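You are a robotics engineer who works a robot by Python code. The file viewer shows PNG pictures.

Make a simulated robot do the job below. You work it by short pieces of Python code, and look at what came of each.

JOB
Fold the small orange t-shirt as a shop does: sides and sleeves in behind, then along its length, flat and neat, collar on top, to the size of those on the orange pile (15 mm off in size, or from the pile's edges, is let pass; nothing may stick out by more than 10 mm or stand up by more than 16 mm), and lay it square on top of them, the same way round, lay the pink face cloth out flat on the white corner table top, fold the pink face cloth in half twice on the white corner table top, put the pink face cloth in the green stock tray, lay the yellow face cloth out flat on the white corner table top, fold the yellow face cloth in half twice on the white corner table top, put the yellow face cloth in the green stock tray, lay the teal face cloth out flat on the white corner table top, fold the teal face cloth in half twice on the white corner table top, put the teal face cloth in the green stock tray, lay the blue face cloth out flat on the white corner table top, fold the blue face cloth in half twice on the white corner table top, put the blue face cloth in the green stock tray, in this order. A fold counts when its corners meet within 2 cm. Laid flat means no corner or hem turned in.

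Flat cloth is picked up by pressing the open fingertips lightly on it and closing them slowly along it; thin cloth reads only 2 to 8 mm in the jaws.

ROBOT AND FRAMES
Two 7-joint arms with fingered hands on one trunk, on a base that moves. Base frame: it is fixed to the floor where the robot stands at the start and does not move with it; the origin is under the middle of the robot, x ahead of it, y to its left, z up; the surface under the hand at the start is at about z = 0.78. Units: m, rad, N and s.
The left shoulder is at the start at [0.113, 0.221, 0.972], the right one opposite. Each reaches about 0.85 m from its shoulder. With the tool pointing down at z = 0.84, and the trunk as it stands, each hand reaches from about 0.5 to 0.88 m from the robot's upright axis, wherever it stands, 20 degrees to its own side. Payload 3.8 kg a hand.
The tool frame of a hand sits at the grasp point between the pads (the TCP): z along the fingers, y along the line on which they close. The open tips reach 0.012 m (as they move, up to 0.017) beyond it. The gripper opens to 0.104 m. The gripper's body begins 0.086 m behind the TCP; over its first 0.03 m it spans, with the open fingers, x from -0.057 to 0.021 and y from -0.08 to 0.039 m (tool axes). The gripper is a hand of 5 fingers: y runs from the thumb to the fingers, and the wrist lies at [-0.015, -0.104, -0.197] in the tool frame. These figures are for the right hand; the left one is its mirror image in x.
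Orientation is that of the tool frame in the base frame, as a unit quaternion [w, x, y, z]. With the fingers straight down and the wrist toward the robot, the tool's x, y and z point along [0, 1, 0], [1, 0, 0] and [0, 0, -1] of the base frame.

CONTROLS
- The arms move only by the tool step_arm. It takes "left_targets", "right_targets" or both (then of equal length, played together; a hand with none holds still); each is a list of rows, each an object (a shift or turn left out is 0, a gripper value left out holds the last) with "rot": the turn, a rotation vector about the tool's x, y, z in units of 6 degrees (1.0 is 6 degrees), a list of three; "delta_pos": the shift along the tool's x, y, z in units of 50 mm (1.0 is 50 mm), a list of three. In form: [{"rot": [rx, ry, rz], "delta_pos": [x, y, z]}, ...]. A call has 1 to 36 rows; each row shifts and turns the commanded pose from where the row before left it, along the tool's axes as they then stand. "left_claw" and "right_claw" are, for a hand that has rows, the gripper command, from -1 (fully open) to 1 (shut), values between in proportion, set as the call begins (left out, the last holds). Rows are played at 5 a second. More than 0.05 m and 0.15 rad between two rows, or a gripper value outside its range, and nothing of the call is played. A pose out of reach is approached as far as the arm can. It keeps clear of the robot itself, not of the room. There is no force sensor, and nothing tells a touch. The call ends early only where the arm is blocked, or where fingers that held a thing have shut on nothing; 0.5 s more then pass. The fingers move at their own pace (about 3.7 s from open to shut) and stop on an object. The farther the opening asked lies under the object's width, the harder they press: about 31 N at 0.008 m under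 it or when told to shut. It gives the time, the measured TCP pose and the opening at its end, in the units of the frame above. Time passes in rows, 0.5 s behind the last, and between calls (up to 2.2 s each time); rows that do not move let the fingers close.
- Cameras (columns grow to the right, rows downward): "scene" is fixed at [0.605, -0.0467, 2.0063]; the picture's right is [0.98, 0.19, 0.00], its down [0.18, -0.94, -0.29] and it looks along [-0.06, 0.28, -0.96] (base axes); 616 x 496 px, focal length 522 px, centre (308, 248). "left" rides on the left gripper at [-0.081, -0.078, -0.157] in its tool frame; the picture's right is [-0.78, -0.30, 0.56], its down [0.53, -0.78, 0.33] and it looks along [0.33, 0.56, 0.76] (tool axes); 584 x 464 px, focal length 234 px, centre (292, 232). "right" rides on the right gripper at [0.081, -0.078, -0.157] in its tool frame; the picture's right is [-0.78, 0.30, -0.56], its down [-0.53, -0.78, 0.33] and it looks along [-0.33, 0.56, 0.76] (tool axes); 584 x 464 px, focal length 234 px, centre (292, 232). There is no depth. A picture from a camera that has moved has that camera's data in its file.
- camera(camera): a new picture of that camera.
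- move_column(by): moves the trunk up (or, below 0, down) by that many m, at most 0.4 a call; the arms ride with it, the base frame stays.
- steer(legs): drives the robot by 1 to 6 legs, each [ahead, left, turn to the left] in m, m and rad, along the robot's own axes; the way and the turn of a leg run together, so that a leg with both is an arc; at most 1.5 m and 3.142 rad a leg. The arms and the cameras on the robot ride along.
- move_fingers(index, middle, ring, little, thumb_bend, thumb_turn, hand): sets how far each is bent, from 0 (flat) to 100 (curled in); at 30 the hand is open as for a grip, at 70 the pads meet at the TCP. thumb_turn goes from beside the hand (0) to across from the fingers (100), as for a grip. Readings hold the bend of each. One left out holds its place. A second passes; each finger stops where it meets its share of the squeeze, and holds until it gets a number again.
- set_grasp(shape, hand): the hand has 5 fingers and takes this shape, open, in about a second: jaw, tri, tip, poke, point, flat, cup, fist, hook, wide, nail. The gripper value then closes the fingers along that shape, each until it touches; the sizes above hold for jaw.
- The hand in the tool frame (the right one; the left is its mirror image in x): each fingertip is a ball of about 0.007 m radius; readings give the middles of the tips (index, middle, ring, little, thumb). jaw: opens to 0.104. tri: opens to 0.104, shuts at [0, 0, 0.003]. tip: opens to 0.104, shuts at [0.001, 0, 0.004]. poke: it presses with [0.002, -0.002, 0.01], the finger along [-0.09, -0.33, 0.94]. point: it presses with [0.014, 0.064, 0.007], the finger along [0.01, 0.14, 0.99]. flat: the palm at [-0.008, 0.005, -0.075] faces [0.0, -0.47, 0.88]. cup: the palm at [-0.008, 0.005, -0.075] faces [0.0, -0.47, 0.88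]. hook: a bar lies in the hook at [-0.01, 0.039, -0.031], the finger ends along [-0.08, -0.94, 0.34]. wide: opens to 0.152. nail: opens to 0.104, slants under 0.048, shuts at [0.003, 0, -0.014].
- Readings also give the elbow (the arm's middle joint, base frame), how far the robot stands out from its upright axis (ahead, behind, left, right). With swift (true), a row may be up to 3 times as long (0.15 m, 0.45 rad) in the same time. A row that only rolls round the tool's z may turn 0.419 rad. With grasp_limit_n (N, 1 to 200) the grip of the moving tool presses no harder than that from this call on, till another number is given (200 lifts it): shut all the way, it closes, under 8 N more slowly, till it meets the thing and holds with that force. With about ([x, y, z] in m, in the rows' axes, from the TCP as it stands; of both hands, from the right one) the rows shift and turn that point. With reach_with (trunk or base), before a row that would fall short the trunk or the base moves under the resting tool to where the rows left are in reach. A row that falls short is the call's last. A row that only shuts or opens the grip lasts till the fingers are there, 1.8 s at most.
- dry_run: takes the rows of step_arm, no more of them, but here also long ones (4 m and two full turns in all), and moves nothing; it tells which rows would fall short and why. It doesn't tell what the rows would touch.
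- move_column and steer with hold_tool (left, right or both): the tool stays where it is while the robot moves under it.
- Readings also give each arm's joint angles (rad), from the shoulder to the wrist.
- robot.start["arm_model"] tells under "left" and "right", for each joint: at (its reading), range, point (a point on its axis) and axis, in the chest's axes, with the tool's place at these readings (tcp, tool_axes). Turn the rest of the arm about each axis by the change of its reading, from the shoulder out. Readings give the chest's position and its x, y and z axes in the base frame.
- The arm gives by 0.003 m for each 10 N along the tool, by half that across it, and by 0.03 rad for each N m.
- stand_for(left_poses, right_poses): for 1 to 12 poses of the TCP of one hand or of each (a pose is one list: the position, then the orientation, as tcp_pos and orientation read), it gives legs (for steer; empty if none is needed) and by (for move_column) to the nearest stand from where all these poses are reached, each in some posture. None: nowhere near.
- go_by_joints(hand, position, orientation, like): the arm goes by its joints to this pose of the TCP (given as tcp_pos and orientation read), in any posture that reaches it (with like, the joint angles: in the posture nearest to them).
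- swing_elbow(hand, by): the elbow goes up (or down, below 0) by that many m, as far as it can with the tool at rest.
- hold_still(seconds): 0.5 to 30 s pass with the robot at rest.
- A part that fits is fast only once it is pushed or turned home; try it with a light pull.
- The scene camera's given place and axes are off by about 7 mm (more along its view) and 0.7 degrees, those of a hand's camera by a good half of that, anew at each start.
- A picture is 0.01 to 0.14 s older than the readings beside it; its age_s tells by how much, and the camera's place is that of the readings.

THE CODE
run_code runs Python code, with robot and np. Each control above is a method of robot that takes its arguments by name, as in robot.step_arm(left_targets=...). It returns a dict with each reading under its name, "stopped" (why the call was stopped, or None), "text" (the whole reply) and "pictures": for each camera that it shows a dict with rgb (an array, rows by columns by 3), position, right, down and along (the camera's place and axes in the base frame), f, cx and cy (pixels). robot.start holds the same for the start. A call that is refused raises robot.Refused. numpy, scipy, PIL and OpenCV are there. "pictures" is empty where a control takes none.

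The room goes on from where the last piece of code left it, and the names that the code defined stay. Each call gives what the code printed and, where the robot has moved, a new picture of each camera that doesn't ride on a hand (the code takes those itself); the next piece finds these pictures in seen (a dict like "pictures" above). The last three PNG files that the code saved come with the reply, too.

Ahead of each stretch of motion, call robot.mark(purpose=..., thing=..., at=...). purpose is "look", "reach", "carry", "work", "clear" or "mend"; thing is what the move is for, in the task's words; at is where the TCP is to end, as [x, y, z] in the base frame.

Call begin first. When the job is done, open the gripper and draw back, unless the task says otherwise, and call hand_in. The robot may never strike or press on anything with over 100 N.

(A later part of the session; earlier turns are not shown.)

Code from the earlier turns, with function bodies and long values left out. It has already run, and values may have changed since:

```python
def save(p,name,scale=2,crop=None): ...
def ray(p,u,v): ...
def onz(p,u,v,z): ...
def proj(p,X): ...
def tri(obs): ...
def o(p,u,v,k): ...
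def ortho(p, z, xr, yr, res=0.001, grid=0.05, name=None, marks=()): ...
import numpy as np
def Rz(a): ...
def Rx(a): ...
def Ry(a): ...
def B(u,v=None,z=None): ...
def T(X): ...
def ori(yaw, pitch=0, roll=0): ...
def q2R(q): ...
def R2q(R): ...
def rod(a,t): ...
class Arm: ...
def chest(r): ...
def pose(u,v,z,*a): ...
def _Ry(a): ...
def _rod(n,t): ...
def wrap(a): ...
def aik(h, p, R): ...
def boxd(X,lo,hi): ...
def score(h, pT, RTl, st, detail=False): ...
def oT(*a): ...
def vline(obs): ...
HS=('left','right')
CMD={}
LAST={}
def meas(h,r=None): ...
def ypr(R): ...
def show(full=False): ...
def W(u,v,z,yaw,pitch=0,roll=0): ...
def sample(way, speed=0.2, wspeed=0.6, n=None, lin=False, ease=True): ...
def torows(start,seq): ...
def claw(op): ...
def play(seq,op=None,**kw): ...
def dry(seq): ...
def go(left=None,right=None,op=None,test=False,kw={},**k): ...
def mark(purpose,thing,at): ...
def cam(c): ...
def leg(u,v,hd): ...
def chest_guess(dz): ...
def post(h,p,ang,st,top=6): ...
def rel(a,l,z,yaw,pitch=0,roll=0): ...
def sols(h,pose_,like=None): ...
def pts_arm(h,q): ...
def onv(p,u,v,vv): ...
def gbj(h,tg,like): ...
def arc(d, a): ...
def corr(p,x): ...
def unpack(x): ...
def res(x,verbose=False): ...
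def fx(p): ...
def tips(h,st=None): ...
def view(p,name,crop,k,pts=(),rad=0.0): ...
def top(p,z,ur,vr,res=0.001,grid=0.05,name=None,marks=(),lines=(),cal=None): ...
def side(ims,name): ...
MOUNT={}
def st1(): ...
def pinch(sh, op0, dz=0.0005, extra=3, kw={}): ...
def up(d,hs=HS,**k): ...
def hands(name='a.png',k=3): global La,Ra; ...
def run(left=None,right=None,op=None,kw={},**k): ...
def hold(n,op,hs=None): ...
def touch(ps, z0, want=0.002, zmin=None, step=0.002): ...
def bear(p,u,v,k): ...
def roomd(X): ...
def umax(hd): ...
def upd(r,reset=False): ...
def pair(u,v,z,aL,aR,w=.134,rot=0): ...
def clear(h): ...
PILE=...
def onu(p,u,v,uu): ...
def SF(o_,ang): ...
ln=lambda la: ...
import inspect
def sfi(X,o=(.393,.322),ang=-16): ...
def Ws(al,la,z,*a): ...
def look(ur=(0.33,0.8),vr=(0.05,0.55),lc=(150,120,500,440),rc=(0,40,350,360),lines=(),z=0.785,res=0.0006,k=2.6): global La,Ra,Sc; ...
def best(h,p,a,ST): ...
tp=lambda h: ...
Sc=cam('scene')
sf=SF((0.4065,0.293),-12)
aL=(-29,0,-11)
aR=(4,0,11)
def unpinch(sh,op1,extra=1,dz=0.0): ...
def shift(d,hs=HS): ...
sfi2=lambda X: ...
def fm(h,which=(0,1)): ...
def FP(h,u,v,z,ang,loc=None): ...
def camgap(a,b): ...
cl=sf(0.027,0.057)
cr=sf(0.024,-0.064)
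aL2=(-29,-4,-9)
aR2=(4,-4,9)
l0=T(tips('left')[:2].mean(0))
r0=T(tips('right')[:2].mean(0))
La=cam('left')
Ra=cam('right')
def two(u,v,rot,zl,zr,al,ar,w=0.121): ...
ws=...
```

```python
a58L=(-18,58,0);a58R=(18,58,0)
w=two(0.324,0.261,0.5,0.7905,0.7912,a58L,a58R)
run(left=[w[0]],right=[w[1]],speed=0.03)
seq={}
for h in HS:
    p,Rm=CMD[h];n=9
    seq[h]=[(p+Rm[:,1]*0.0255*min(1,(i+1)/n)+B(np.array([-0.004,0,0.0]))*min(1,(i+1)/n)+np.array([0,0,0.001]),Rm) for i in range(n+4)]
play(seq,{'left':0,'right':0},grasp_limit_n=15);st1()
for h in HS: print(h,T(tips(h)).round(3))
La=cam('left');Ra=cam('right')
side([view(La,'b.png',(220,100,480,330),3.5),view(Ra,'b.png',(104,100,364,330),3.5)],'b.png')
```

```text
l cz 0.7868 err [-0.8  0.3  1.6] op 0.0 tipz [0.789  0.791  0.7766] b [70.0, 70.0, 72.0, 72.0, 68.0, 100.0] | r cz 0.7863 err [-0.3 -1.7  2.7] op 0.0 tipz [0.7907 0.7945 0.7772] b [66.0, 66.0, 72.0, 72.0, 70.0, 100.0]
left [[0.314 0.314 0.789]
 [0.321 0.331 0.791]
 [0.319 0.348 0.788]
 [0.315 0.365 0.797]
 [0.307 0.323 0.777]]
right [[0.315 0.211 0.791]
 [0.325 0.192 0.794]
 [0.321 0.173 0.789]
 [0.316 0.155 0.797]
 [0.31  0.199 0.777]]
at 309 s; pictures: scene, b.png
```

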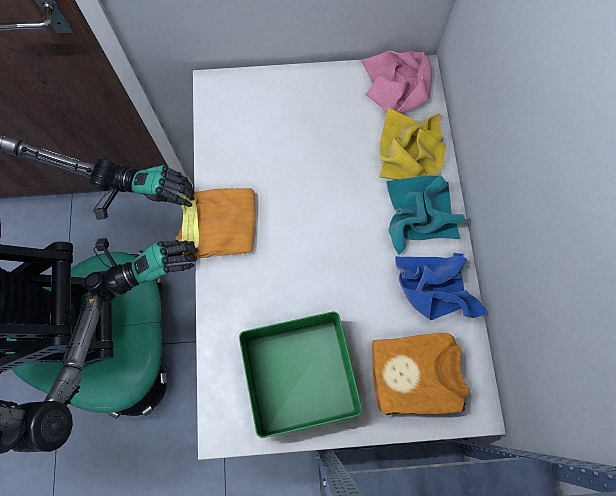

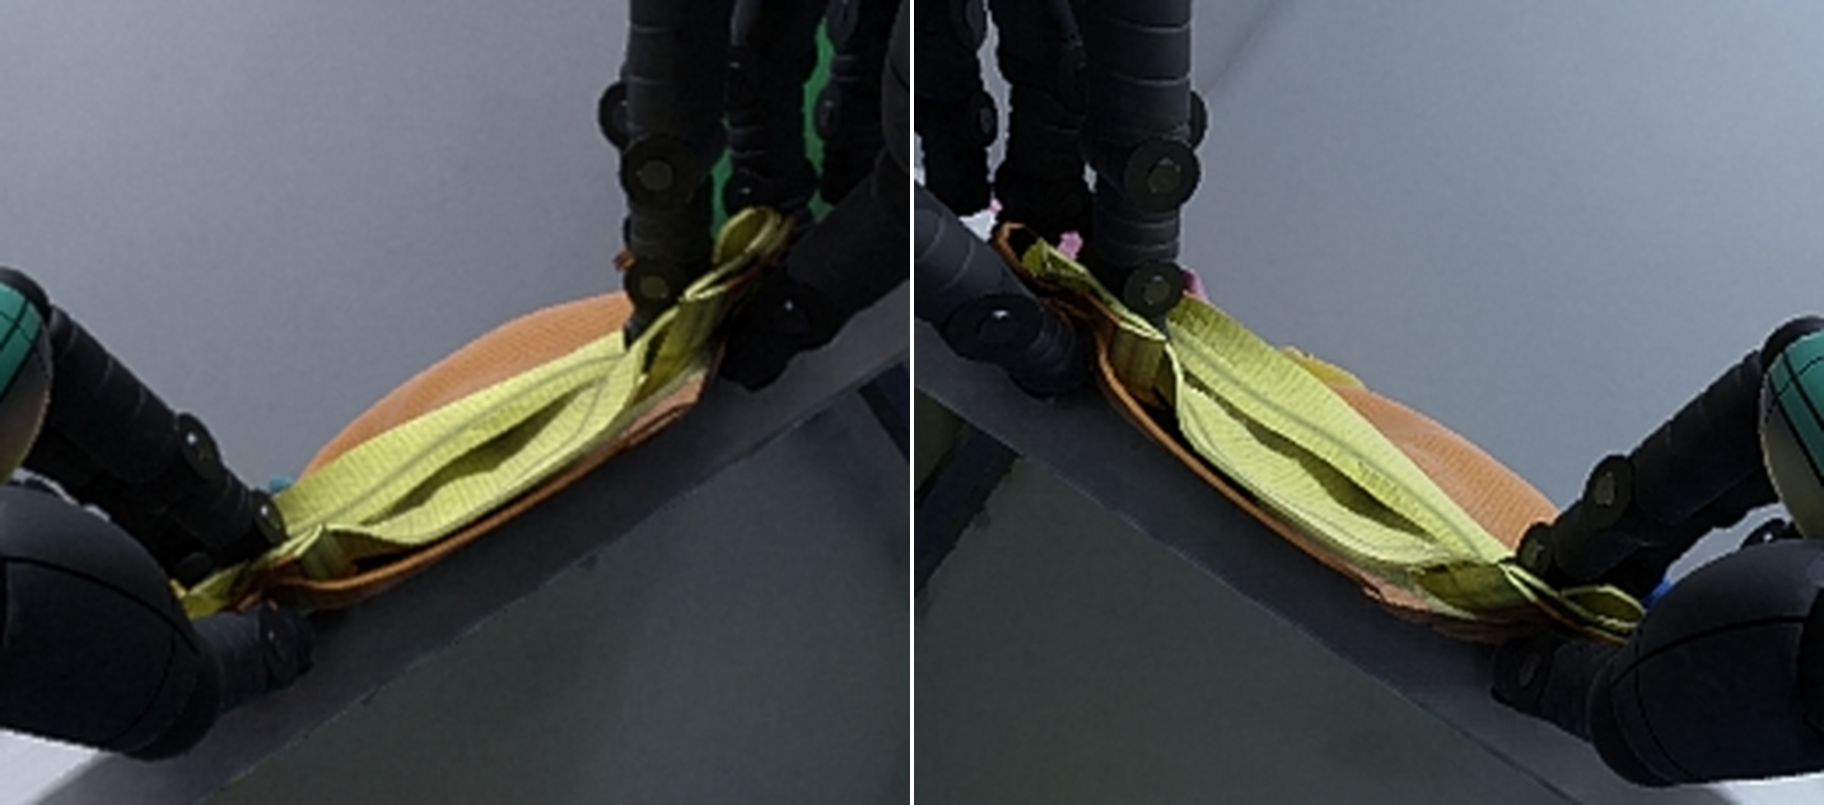

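```python
l0=T(CMD['left'][0]);r0=T(CMD['right'][0]);wd=l0[1]-r0[1];vc=(l0[1]+r0[1])/2;print(l0,r0,wd)
mark('carry','orange t-shirt onto the orange pile',W(0.88,-0.08,0.88,-18,0,-20))
ws=[pair(0.318,vc,0.81,(-18,56,0),(18,56,0),wd),pair(0.345,vc,0.87,(-18,40,-3),(18,40,3),wd),pair(0.40,vc,0.94,(-18,20,-7),(18,20,7),wd)]
run(left=[w[0] for w in ws],right=[w[1] for w in ws],speed=0.08,wspeed=0.45);st1()
La=cam('left');Ra=cam('right')
side([view(La,'b.png',(150,60,530,400),2.4),view(Ra,'b.png',(54,60,434,400),2.4)],'b.png')
```

```text
[0.31133157 0.32167176 0.78676108] [0.31222464 0.2005382  0.78627917] 0.12113356459077856
l cz 0.9400 err [-0.3  0.2  0.8] op 0.0 tipz [0.9388 0.9364 0.9335] b [70.0, 70.0, 72.0, 72.0, 69.0, 100.0] | r cz 0.9400 err [-0.3 -2.3 -0.8] op 0.0 tipz [0.9366 0.9351 0.9314] b [69.0, 67.0, 72.0, 72.0, 70.0, 100.0]
at 313 s; pictures: scene, b.png
```

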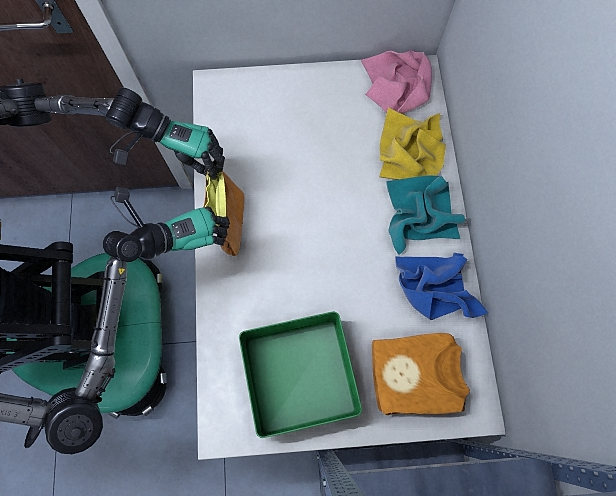

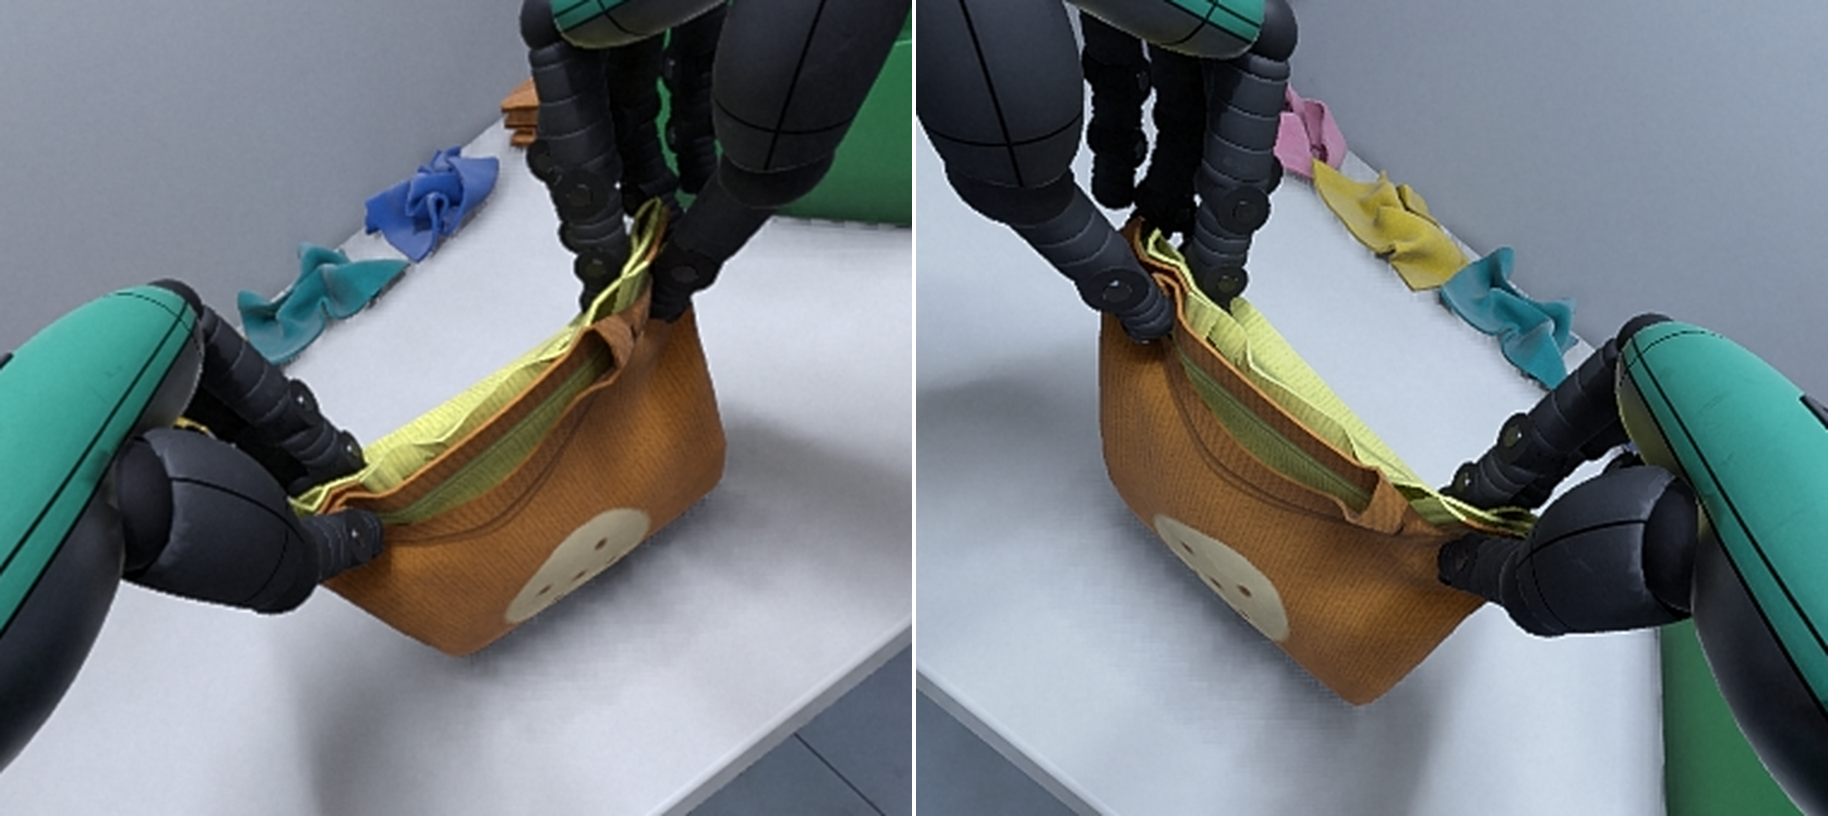

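```python
vp=-0.142
aLp=(-18,0,-21);aRp=(-4,0,5)
print(camgap(*pair(0.8,vp,0.9,aLp,aRp,wd)))
PL=[((0.735,vp+wd/2,1.03),aLp),((0.885,vp+wd/2,0.875),aLp),((0.94,vp+wd/2,0.872),(-18,8,-21))]
PR=[((0.735,vp-wd/2,1.03),aRp),((0.885,vp-wd/2,0.875),aRp),((0.94,vp-wd/2,0.872),(-4,8,5))]
ST=np.array([[u,v,hd,0.17] for hd in(-15,-10,-5,0,5) for u in(0.11,0.125,0.14,0.155) for v in(-0.08,-0.04,0.0,0.04,0.08) if u<=umax(hd)+0.003])
M=np.array([best('left',p,a,ST) for p,a in PL]+[best('right',p,a,ST) for p,a in PR])
o_=np.argsort(-M.min(0))
for i in o_[:12]: print(ST[i],M[:,i].round(2))
for p,a in PR: post('right',p,a,ST[o_[0]])
for p,a in PL: post('left',p,a,ST[o_[0]],4)
show()
```

```text
0.056316418137282276
[ 0.14 -0.08 -5.    0.17] [ 0.89 -0.02 -0.26  0.15 -0.01 -0.26]
[ 0.155 -0.08   0.     0.17 ] [ 0.91 -0.06 -0.3   0.13  0.15  0.01]
[ 0.14 -0.04 -5.    0.17] [ 0.94 -0.08 -0.32  0.15  0.02 -0.23]
[ 0.155 -0.04   0.     0.17 ] [ 0.91 -0.13 -0.36  0.15  0.15  0.04]
[  0.14   0.   -10.     0.17] [ 0.91 -0.01 -0.25  0.15 -0.12 -0.38]
[ 0.125 -0.08  -5.     0.17 ] [ 0.96 -0.14 -0.38  0.15 -0.12 -0.38]
[  0.14   0.04 -10.     0.17] [ 0.92 -0.11 -0.34  0.15 -0.13 -0.39]
[  0.14  -0.04 -10.     0.17] [ 0.84  0.07 -0.17  0.15 -0.13 -0.39]
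[ 0.14  0.   -5.    0.17] [ 0.91 -0.17 -0.4   0.15  0.03 -0.22]
[  0.14  -0.08 -10.     0.17] [ 0.79  0.13 -0.11  0.15 -0.16 -0.42]
[ 0.14 -0.08  0.    0.17] [ 0.99 -0.18 -0.42  0.15  0.14 -0.11]
[ 0.125 -0.04  -5.     0.17 ] [ 0.99 -0.2  -0.44  0.15 -0.1  -0.35]
right (0.735, np.float64(-0.20256678229538927), 1.03) (-4, 0, 5) slack [0.152] n 47
    6 [ 2.47  0.31 -2.47  1.62  1.77 -0.64  1.17] elb [ 0.38 -0.4   1.35] mg 0.09 cl 0.03
    15 [ 1.75  0.61 -1.5   1.62  1.12 -1.27  1.08] elb [ 0.41 -0.47  1.19] mg 0.74 cl 0.02
    24 [ 1.09  0.24 -0.57  1.62  0.44 -1.72  0.63] elb [ 0.41 -0.38  1.03] mg 0.29 cl 0.02
    66 [ 2.47  0.31 -2.47  1.62 -1.37  0.64 -1.97] elb [ 0.38 -0.4   1.35] mg 0.09 cl 0.03
    75 [ 1.75  0.61 -1.5   1.62 -2.02  1.27 -2.06] elb [ 0.41 -0.47  1.19] mg 0.74 cl 0.02
    85 [ 1.05  0.17 -0.5   1.62 -2.79  1.75 -2.58] elb [ 0.41 -0.36  1.02] mg 0.08 cl 0.02
right (0.885, np.float64(-0.20256678229538927), 0.875) (-4, 0, 5) slack [-0.001] n 0
right (0.94, np.float64(-0.20256678229538927), 0.872) (-4, 8, 5) slack [-0.033] n 0
left (0.735, np.float64(-0.0814332177046107), 1.03) (-18, 0, -21) slack [0.154] n 57
    27 [ 0.9  -0.35  0.12  1.63  0.07 -1.79 -0.01] elb [0.41 0.02 1.  ] mg 0.05 cl 0.05
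    45 [ 1.74  0.73 -1.53  1.63  1.43 -0.93  0.85] elb [0.46 0.29 1.18] mg 0.89 cl 0.28
    100 [ 1.27  0.59 -0.9   1.63 -2.04  1.27 -2.41] elb [0.46 0.26 1.08] mg 0.59 cl 0.24
    230 [-0.91  2.53  0.96  1.63 -1.31  0.58 -2.32] elb [0.44 0.26 1.29] mg 0.04 cl 0.28
left (0.885, np.float64(-0.0814332177046107), 0.875) (-18, 0, -21) slack [-0.003] n 0
left (0.94, np.float64(-0.0814332177046107), 0.872) (-18, 8, -21) slack [-0.033] n 0
left T [0.3997 0.3219 0.9408] ypr [-17.8  20.   -7.3] err [-0.3  0.2  0.8] open 0.0 elb [-0.02  0.52  0.95] q [ 0.36  0.69 -0.2   2.08  0.74 -1.06  0.24]
right T [0.3997 0.1982 0.9392] ypr [18.1 20.3  7.1] err [-0.3 -2.3 -0.8] open 0.0 elb [ 0.14 -0.18  0.99] q [ 0.97  0.4  -1.08  1.91  0.21 -1.24  1.04]
t 312.7 base [-0.138  0.117] 2.1 chest [-0.131  0.118  1.173] pitch 6.8 [-0.245, 0.211]
at 313 s; pictures: none, as the robot has not moved
```

```python
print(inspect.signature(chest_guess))
for c in (0.17,0.1,0.05,0,-0.05):
    try: 
        g=chest_guess(np.array([[0,0,0,c]],float));print(c,np.round(g[0],3),np.round(g[1],2)[...,2,:] if np.ndim(g[1])>1 else g[1])
    except Exception as e: print(e);break
ST=np.array([[u,v,hd,c] for c in(0.12,0.08,0.04,0.0) for hd in(-15,-10,-5,0) for u in(0.11,0.125,0.14,0.15) for v in(-0.08,-0.04,0.0,0.04,0.08) if u<=umax(hd)+0.003])
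M=np.array([best('left',p,a,ST) for p,a in PL]+[best('right',p,a,ST) for p,a in PR])
o_=np.argsort(-M[[1,2,4,5]].min(0))
for i in o_[:16]: print(ST[i],M[:,i].round(2))
```

```text
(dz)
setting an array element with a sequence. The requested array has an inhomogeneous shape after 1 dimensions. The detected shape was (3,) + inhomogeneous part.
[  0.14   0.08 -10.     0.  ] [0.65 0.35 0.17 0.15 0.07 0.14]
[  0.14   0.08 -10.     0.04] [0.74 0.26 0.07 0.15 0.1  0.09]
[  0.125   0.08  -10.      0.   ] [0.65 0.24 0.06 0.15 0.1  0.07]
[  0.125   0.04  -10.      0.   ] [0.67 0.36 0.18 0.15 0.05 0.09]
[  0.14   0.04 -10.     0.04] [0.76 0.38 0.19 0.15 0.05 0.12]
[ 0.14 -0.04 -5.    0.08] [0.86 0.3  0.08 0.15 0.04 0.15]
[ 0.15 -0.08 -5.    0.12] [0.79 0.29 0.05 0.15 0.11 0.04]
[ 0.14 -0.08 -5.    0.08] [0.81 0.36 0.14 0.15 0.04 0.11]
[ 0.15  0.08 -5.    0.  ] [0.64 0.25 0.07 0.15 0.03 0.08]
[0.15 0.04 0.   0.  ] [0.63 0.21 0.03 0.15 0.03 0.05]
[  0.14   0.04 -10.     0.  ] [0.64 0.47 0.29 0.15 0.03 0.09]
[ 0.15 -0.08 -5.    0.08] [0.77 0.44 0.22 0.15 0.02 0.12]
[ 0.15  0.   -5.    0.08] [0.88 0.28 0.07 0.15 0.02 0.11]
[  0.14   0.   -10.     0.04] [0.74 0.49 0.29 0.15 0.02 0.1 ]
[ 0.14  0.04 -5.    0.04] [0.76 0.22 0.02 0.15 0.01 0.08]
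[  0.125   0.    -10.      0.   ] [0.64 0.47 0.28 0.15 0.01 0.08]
at 313 s; pictures: none, as the robot has not moved
```

```python
PL=[((0.735,vp+wd/2,1.03),aLp),((0.88,vp+wd/2,0.875),(-18,10,-21)),((0.93,vp+wd/2,0.88),(-18,26,-21))]
PR=[((0.735,vp-wd/2,1.03),aRp),((0.88,vp-wd/2,0.875),(-4,10,5)),((0.93,vp-wd/2,0.88),(-4,26,5))]
ST=np.array([[u,v,hd,c] for c in(0.17,) for hd in(-15,-10,-7,-5,-2,0) for u in(0.11,0.125,0.14,0.15) for v in(-0.08,-0.04,-0.02,0.0,0.02,0.04,0.08) if u<=umax(hd)+0.003])
M=np.array([best('left',p,a,ST) for p,a in PL]+[best('right',p,a,ST) for p,a in PR])
o_=np.argsort(-M[[1,2,4,5]].min(0))
for i in o_[:10]: print(ST[i],M[:,i].round(2))
for p,a in PR: post('right',p,a,ST[o_[0]],8)
for p,a in PL: post('left',p,a,ST[o_[0]],4)
P0=robot.start['pictures']['scene'];side([view(P0,'a.png',(0,150,260,460),3),view(Sc,'a.png',(0,150,260,460),3)],'a.png')
```

```text
[ 0.15 -0.04 -5.    0.17] [0.89 0.26 0.15 0.15 0.17 0.19]
[ 0.15 -0.08 -2.    0.17] [0.9  0.23 0.12 0.15 0.15 0.16]
[ 0.15 -0.08 -5.    0.17] [0.84 0.32 0.21 0.15 0.12 0.14]
[ 0.14 -0.08 -5.    0.17] [0.89 0.25 0.14 0.15 0.12 0.11]
[ 0.15 -0.02 -5.    0.17] [0.92 0.21 0.11 0.15 0.17 0.21]
[ 0.14 -0.02 -7.    0.17] [0.93 0.2  0.09 0.15 0.17 0.1 ]
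[ 0.14 -0.04 -7.    0.17] [0.9  0.24 0.13 0.15 0.17 0.09]
[ 0.14 -0.04 -5.    0.17] [0.94 0.18 0.07 0.15 0.17 0.15]
[ 0.15 -0.08  0.    0.17] [0.94 0.17 0.06 0.15 0.16 0.17]
[ 0.15  0.   -5.    0.17] [0.92 0.17 0.06 0.15 0.17 0.21]
right (0.735, np.float64(-0.20256678229538927), 1.03) (-4, 0, 5) slack [0.167] n 52
    7 [ 2.49  0.45 -2.47  1.69  1.7  -0.66  1.14] elb [ 0.37 -0.39  1.35] mg 0.09 cl 0.03
    14 [ 1.88  0.73 -1.66  1.69  1.21 -1.17  1.06] elb [ 0.39 -0.46  1.21] mg 0.82 cl 0.03
    21 [ 1.21  0.53 -0.78  1.69  0.74 -1.6   0.77] elb [ 0.41 -0.41  1.07] mg 0.41 cl 0.02
    28 [ 0.92  0.03 -0.24  1.69  0.15 -1.82  0.31] elb [ 0.41 -0.29  0.99] mg 0.19 cl 0.03
    70 [ 2.28  0.62 -2.17  1.69 -1.67  0.88 -2.  ] elb [ 0.38 -0.43  1.3 ] mg 0.4 cl 0.03
    77 [ 1.55  0.7  -1.24  1.69 -2.12  1.37 -2.18] elb [ 0.4  -0.45  1.15] mg 0.64 cl 0.02
    84 [ 1.05  0.33 -0.52  1.69 -2.64  1.72 -2.55] elb [ 0.41 -0.37  1.02] mg 0.22 cl 0.02
    192 [-1.05  2.44  1.22  1.69 -1.8   1.03 -2.03] elb [ 0.39 -0.45  1.26] mg 0.1 cl 0.03
right (0.88, np.float64(-0.20256678229538927), 0.875) (-4, 10, 5) slack [0.045] n 8
    27 [ 1.    0.02 -0.36  0.95  0.13 -0.98  0.35] elb [ 0.42 -0.28  1.01] mg 0.42 cl 0.01
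    28 [ 0.98 -0.03 -0.27  0.95  0.06 -0.99  0.29] elb [ 0.42 -0.27  1.  ] mg 0.37 cl 0.02
    29 [ 0.97 -0.08 -0.18  0.95 -0.   -0.99  0.24] elb [ 0.42 -0.26  1.  ] mg 0.32 cl 0.02
    30 [ 0.96 -0.13 -0.09  0.95 -0.07 -0.99  0.18] elb [ 0.42 -0.24  1.  ] mg 0.27 cl 0.03
    31 [ 0.96 -0.18  0.    0.95 -0.13 -0.98  0.13] elb [ 0.42 -0.23  1.  ] mg 0.22 cl 0.03
    32 [ 0.96 -0.23  0.09  0.95 -0.19 -0.97  0.07] elb [ 0.42 -0.22  1.  ] mg 0.17 cl 0.03
    33 [ 0.97 -0.28  0.19  0.95 -0.26 -0.96  0.02] elb [ 0.41 -0.21  1.01] mg 0.12 cl 0.03
    34 [ 0.98 -0.33  0.28  0.95 -0.32 -0.95 -0.03] elb [ 0.42 -0.2   1.01] mg 0.07 cl 0.03
right (0.93, np.float64(-0.20256678229538927), 0.88) (-4, 26, 5) slack [0.028] n 14
    6 [ 1.75  0.08 -2.52  0.79  0.64 -0.34  2.03] elb [ 0.47 -0.3   1.17] mg 0.04 cl 0.01
    24 [ 1.08  0.09 -0.67  0.79  0.06 -0.59  0.7 ] elb [ 0.43 -0.3   1.02] mg 0.5 cl 0.01
    26 [ 1.03  0.02 -0.47  0.79 -0.03 -0.59  0.56] elb [ 0.43 -0.28  1.01] mg 0.42 cl 0.02
    28 [ 1.   -0.06 -0.28  0.79 -0.11 -0.59  0.42] elb [ 0.42 -0.26  1.01] mg 0.35 cl 0.02
    30 [ 0.99 -0.14 -0.09  0.79 -0.19 -0.58  0.29] elb [ 0.42 -0.24  1.01] mg 0.26 cl 0.03
    32 [ 0.99 -0.23  0.1   0.79 -0.27 -0.56  0.15] elb [ 0.42 -0.22  1.01] mg 0.18 cl 0.04
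    34 [ 1.   -0.31  0.3   0.79 -0.34 -0.54  0.01] elb [ 0.42 -0.2   1.01] mg 0.09 cl 0.04
    66 [ 1.75  0.08 -2.52  0.79 -2.5   0.34 -1.11] elb [ 0.47 -0.3   1.17] mg 0.04 cl 0.01
left (0.735, np.float64(-0.0814332177046107), 1.03) (-18, 0, -21) slack [0.153] n 53
    28 [ 0.87 -0.34 -0.01  1.62  0.09 -1.75  0.11] elb [0.42 0.06 0.99] mg 0.06 cl 0.06
    45 [ 1.73  0.64 -1.52  1.62  1.35 -0.96  0.95] elb [0.48 0.3  1.18] mg 0.89 cl 0.28
    98 [ 1.15  0.39 -0.74  1.62 -2.24  1.41 -2.42] elb [0.47 0.25 1.05] mg 0.58 cl 0.2
    228 [-1.12  2.53  1.25  1.62 -1.58  0.75 -2.16] elb [0.47 0.3  1.25] mg 0.03 cl 0.28
left (0.88, np.float64(-0.0814332177046107), 0.875) (-18, 10, -21) slack [0.032] n 47
    25 [ 1.04 -0.35  0.4   0.83  0.02 -0.96 -0.25] elb [0.45 0.07 1.02] mg 0.05 cl 0.09
    40 [ 1.24  0.23 -1.06  0.83  1.05 -0.67  0.39] elb [0.49 0.19 1.06] mg 0.63 cl 0.13
    96 [ 1.1   0.11 -0.66  0.83 -2.37  0.8  -2.89] elb [0.47 0.17 1.03] mg 0.11 cl 0.13
    112 [ 1.75  0.17 -2.32  0.83 -0.77  0.22 -2.89] elb [0.51 0.18 1.17] mg 0.11 cl 0.13
left (0.93, np.float64(-0.0814332177046107), 0.88) (-18, 26, -21) slack [0.018] n 51
    24 [ 1.08 -0.35  0.52  0.67  0.15 -0.58 -0.46] elb [0.45 0.07 1.03] mg 0.05 cl 0.09
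    40 [ 1.22  0.16 -1.08  0.67  0.89 -0.32  0.5 ] elb [0.48 0.17 1.05] mg 0.56 cl 0.1
    96 [ 1.11  0.06 -0.67  0.67 -2.42  0.42 -2.9 ] elb [0.47 0.15 1.03] mg 0.11 cl 0.1
    114 [ 1.69  0.05 -2.53  0.67  2.19  0.1   0.61] elb [0.51 0.15 1.15] mg 0.04 cl 0.1
at 313 s; pictures: a.png
```

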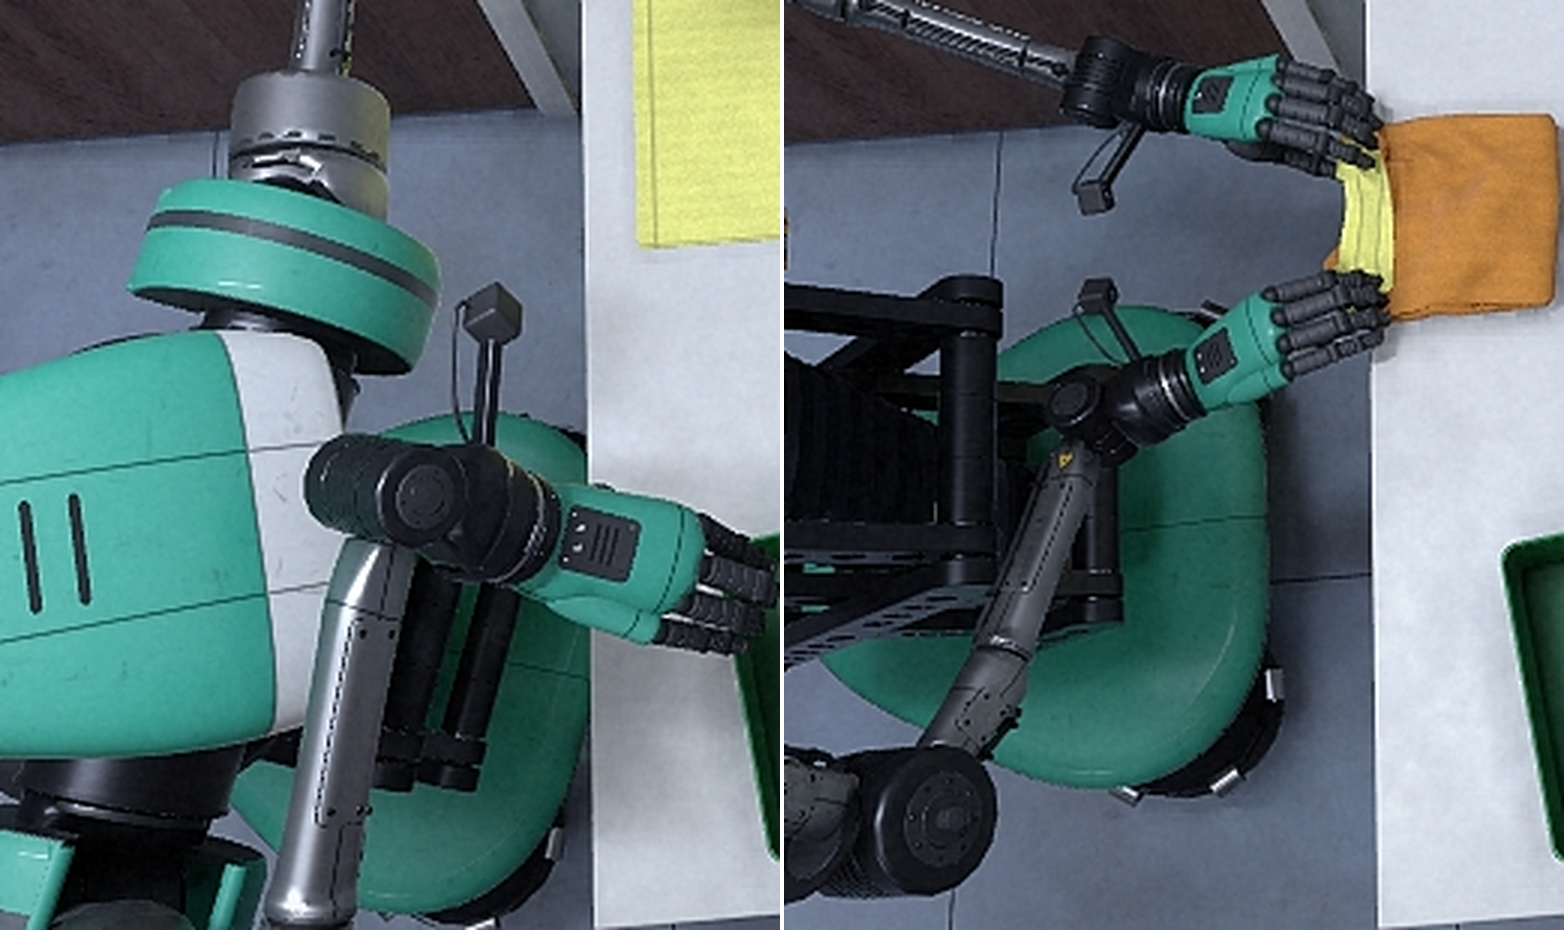

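```python
bu,bv,bh=-0.138,0.117,np.radians(2.1)
Rb=np.array([[np.cos(bh),np.sin(bh)],[-np.sin(bh),np.cos(bh)]])
pp=lambda x,y,z:Rb@(T(onz(fx(Sc),(x-784)/3,150+y/3,z))[:2]-[bu,bv])
body=np.array([pp(x,y,0.25) for x,y in[(1265,500),(1268,620),(1250,700),(1200,765),(1120,788),(1020,765)]])
wheel=np.array([pp(x,y,0.08) for x,y in[(1283,680),(1278,735),(1238,780),(1190,797),(1130,802)]])
print(body.round(3),wheel.round(3))
FOOT=np.vstack([body,wheel])
def legd(u,v,hd):
    a=np.radians(hd);R_=np.array([[np.cos(a),-np.sin(a)],[np.sin(a),np.cos(a)]])
    out=[]
    for P in(body,wheel):
        Q=np.vstack([np.linspace(P[i],P[i+1],10) for i in range(len(P)-1)])@R_.T+[u,v]
        out.append(np.linalg.norm(Q-[0.365,-0.235],axis=1).min()-0.022)
    return round(min(out),3)
for s_ in[(0.14,0.04,0),(0.145,0.04,-7),(0.145,0.02,-7),(0.145,0.0,-7),(0.14,0.04,-10),(0.14,0.02,-10),(0.14,-0.02,-7)]:
    STx=np.array([[*s_,0.17]]);print(s_,round(umax(s_[2]),3),legd(*s_),np.array([best('left',p,a,STx) for p,a in PL]+[best('right',p,a,STx) for p,a in PR])[:,0].round(2))
```

```text
[[ 0.238  0.019]
 [ 0.237 -0.115]
 [ 0.215 -0.198]
 [ 0.16  -0.26 ]
 [ 0.075 -0.273]
 [-0.031 -0.238]] [[ 0.208 -0.165]
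 [ 0.201 -0.227]
 [ 0.152 -0.273]
 [ 0.096 -0.286]
 [ 0.027 -0.283]]
(0.14, 0.04, 0) 0.161 0.029 [ 0.65 -0.16 -0.27  0.15  0.17  0.21]
(0.145, 0.04, -7) 0.146 0.033 [ 0.85  0.09 -0.02  0.15  0.17  0.14]
(0.145, 0.02, -7) 0.146 0.022 [0.91 0.14 0.04 0.15 0.17 0.14]
(0.145, 0.0, -7) 0.146 0.011 [0.94 0.19 0.08 0.15 0.17 0.14]
(0.14, 0.04, -10) 0.14 0.042 [0.92 0.14 0.04 0.15 0.13 0.01]
(0.14, 0.02, -10) 0.14 0.03 [0.95 0.2  0.09 0.15 0.14 0.01]
(0.14, -0.02, -7) 0.146 0.008 [0.93 0.2  0.09 0.15 0.17 0.1 ]
at 313 s; pictures: none, as the robot has not moved
```

```python
def base_now():
    x,y,h=LAST['robot x, y, heading'];p=T([x,y,0]);return p[0],p[1],np.degrees(h)-15.5
def pre(u,v,st):
    # table point that, riding with the base, ends at (u,v) once the base is at st
    bu,bv,bh=base_now();a=np.radians(bh-st[2]);R_=np.array([[np.cos(a),-np.sin(a)],[np.sin(a),np.cos(a)]])
    return np.array([bu,bv])+R_@(np.array([u,v])-st[:2]),bh-st[2]
stp=(0.142,0.026,-8)
c,ro=pre(0.735,-0.11,stp);print(base_now(),c,ro)
ws=[pair(0.43,vc-0.01,1.0,(-18,8,-11),(15,8,9),wd),pair(0.46,0.19,1.06,(-14,2,-17),(10,2,7),wd,4),pair(c[0],c[1],1.07,(-18+ro,0,-21),(-3+ro,0,6),wd,ro)]
print([round(camgap(*w),3) for w in ws])
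run(left=[w[0] for w in ws],right=[w[1] for w in ws],speed=0.12,wspeed=0.45);show()
La=cam('left');Ra=cam('right')
side([view(La,'b.png',(150,60,530,400),2.4),view(Ra,'b.png',(54,60,434,400),2.4)],'b.png')
```

```text
(np.float64(-0.13753255165362493), np.float64(0.11700956044547381), np.float64(2.1471000900293546)) [0.47015208 0.08760913] 10.147100090029355
[np.float64(0.073), np.float64(0.064), np.float64(0.06)]
left T [0.4596 0.1477 1.0704] ypr [ -7.9  -0.  -21. ] err [0.1 0.4 0.4] open 0.0 elb [0.16 0.4  1.05] q [ 1.16  0.22 -0.56  1.56  0.74 -1.58  0.67]
right T [0.4811 0.0256 1.0692] ypr [7.  0.1 6.1] err [ 0.3 -2.4 -0.8] open 0.0 elb [ 0.18 -0.21  1.09] q [ 1.29  0.49 -0.72  1.58  0.8  -1.61  0.64]
t 315.9 base [-0.138  0.117] 2.1 chest [-0.131  0.118  1.173] pitch 6.8 [-0.245, 0.211]
at 316 s; pictures: scene, b.png
```

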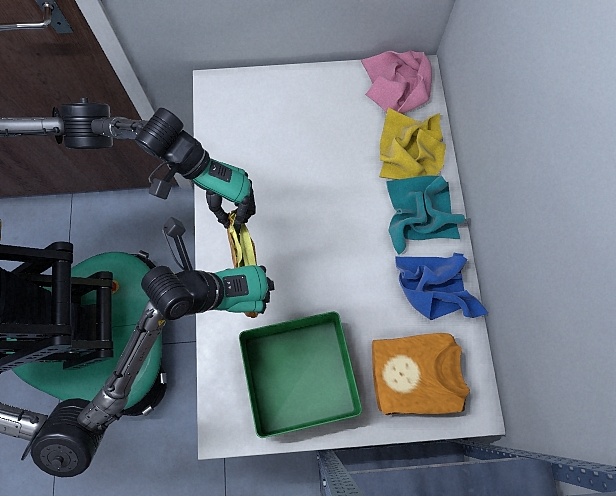

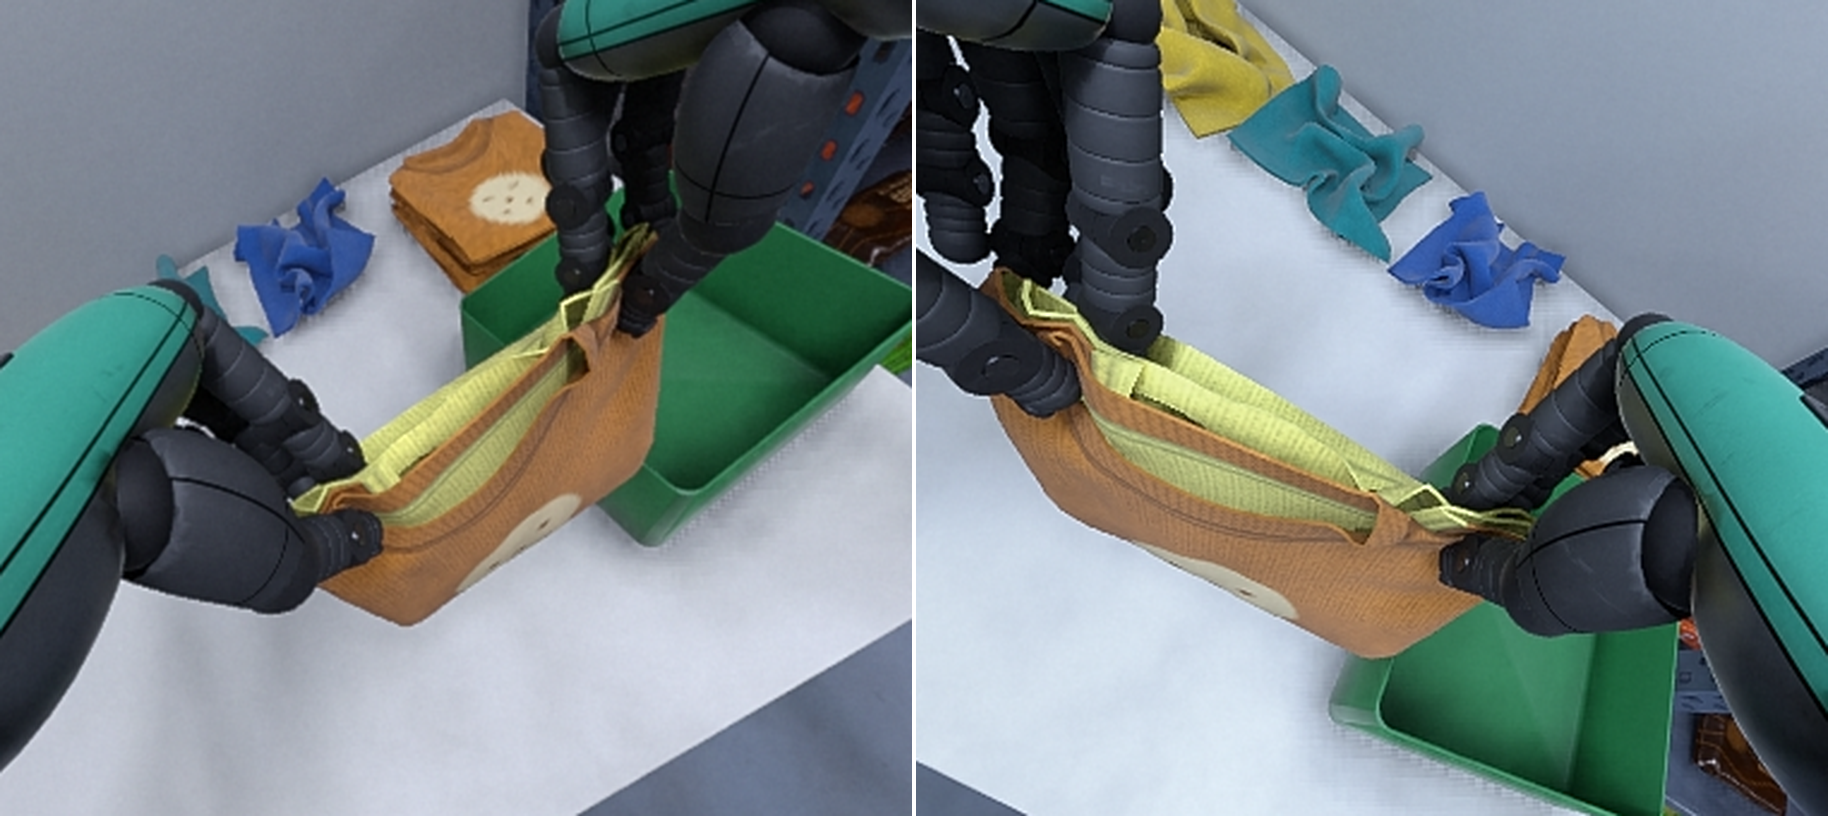

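```python
cL=corr(La,MOUNT['left']);cR=corr(Ra,MOUNT['right'])
bl,e1_=tri([(cL,320,320.4),(cR,114,273.3)]);br,e2_=tri([(cL,420.8,249.6),(cR,249.4,333.8)]);print(T(bl).round(3),e1_,T(br).round(3),e2_)
if min(bl[2],br[2])>0.889:
    d,a=leg(*stp);upd(robot.steer(legs=[arc(d,a)]),True);show();clear('right');clear('left')
    La=cam('left');Ra=cam('right')
    side([view(La,'b.png',(150,60,530,400),2.4),view(Ra,'b.png',(54,60,434,400),2.4)],'b.png')
```

```text
[0.436 0.152 0.961] [0.0028, 0.0028] [0.454 0.    0.951] [0.0009, 0.0009]
left T [ 0.7403 -0.0426  1.0698] ypr [-17.7   0.1 -21. ] err [0. 0. 0.] open 0.0 elb [0.49 0.26 1.04] q [ 1.16  0.22 -0.56  1.56  0.74 -1.58  0.67]
right T [ 0.7401 -0.1664  1.0692] ypr [-2.8  0.1  5.9] err [0. 0. 0.] open 0.0 elb [ 0.4  -0.35  1.09] q [ 1.29  0.49 -0.72  1.58  0.8  -1.61  0.64]
t 319.8 base [0.147 0.029] -7.4 chest [0.153 0.028 1.173] pitch 6.8 [-0.245, 0.211]
right clearance 0.032 at [ 0.55 -0.25  1.2 ] wrist [ 0.633 -0.197  1.264]
left clearance 0.211 at [0.49 0.26 1.04] wrist [0.666 0.07  1.249]
at 320 s; pictures: scene, b.png
```

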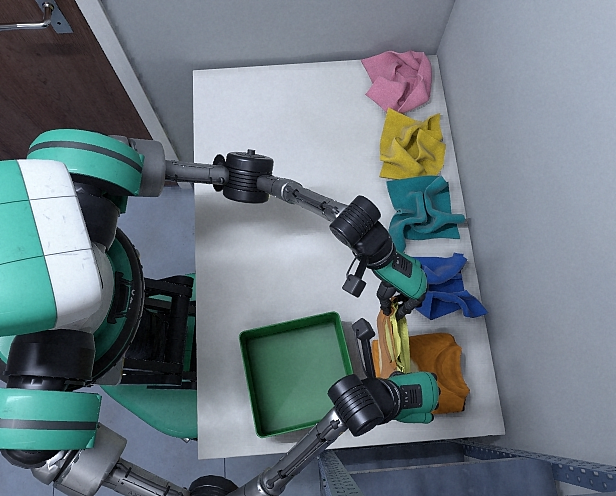

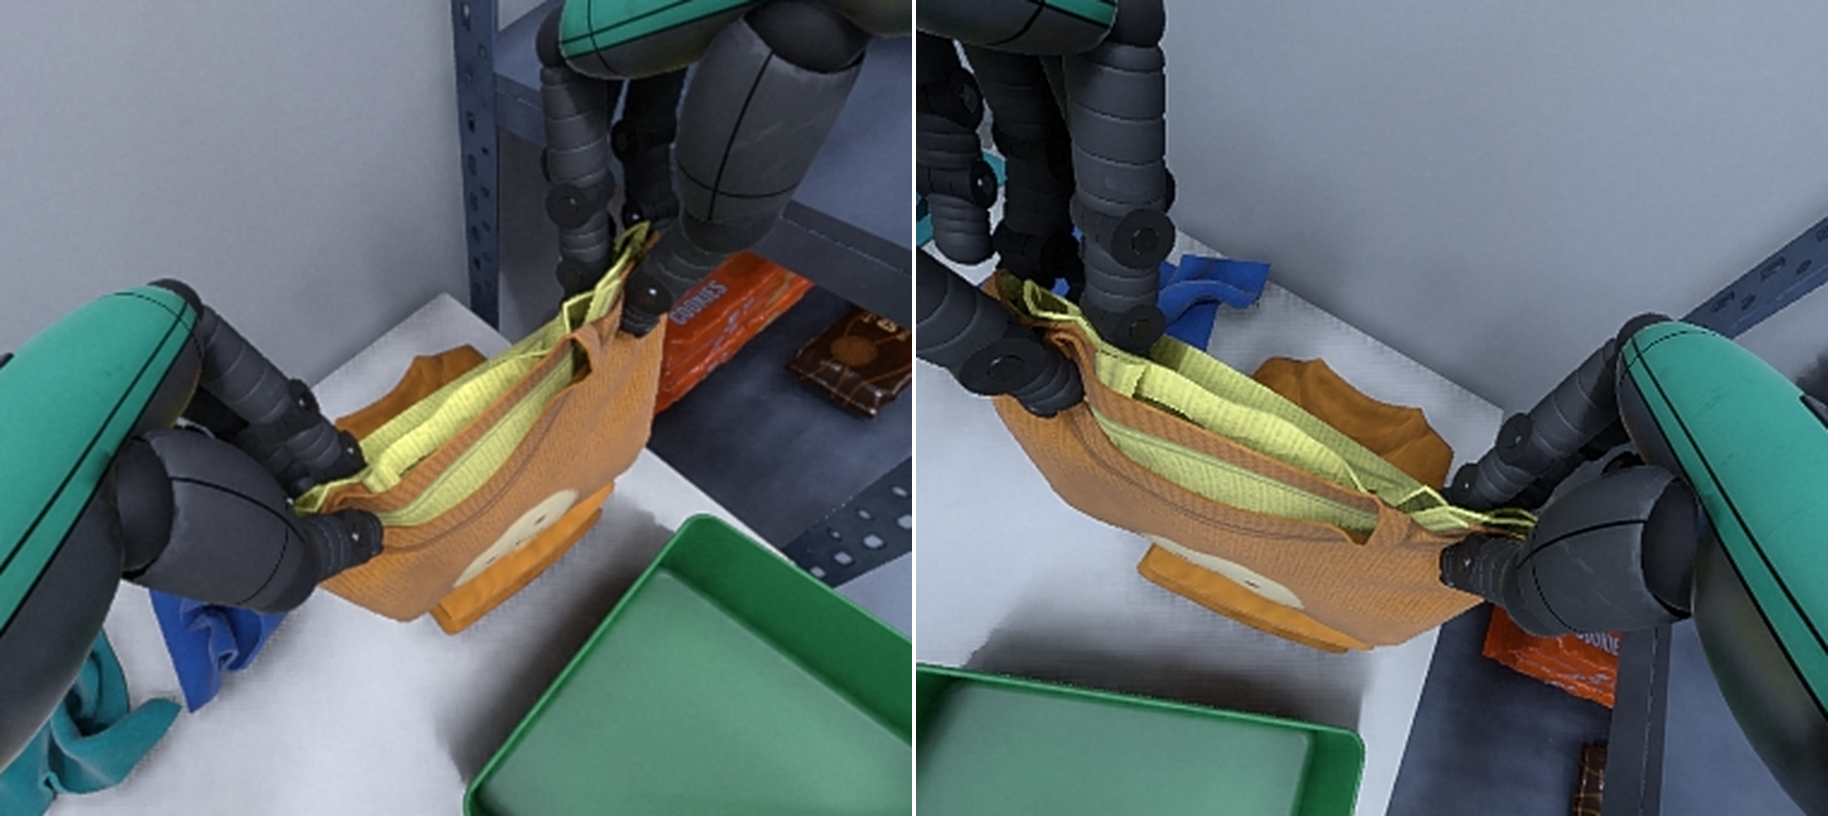

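```python
mark('carry','orange t-shirt onto the orange pile',W(0.872,vp+wd/2,0.868,-18,10,-21))
upd(robot.swing_elbow(hand='right',by=-0.10));clear('right')
w=pair(0.737,vp,1.02,(-18,0,-21),(-3,0,5),wd)
run(left=[w[0]],right=[w[1]],speed=0.06);clear('right');show()
Sc=cam('scene');La=cam('left');Ra=cam('right')
PP=[list(PILE)+[PILE[0]]]
kw_=dict(res=0.0005,grid=0.02,lines=PP)
side([top(La,0.835,(0.64,0.96),(-0.29,0.01),cal=MOUNT['left'],**kw_),top(Ra,0.835,(0.64,0.96),(-0.29,0.01),cal=MOUNT['right'],**kw_),top(Sc,0.835,(0.64,0.96),(-0.29,0.01),**kw_)],'a.png')
side([view(La,'b.png',(150,60,530,400),2.4),view(Ra,'b.png',(54,60,434,400),2.4)],'b.png')
```

```text
EXTRA {'right hand out of reach, approached as far as the arm can': 'row 1'}
right clearance 0.064 at [ 0.61 -0.2   1.24] wrist [ 0.633 -0.196  1.263]
right clearance 0.029 at [ 0.61 -0.23  1.2 ] wrist [ 0.63  -0.229  1.217]
left T [ 0.7361 -0.0812  1.0205] ypr [-18.2   0.1 -20.9] err [-0.9  0.3  0.5] open 0.0 elb [0.48 0.25 1.04] q [ 1.14  0.22 -0.71  1.52  0.73 -1.43  0.74]
right T [ 0.7366 -0.2019  1.0214] ypr [-2.8  0.2  5. ] err [-0.4  0.7  1.4] open 0.0 elb [ 0.39 -0.28  1.  ] q [ 0.97  0.23 -0.28  1.62  0.39 -1.72  0.3 ]
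t 323.7 base [0.146 0.03 ] -7.4 chest [0.152 0.029 1.173] pitch 6.8 [-0.245, 0.211]
at 324 s; pictures: scene, a.png, b.png
```

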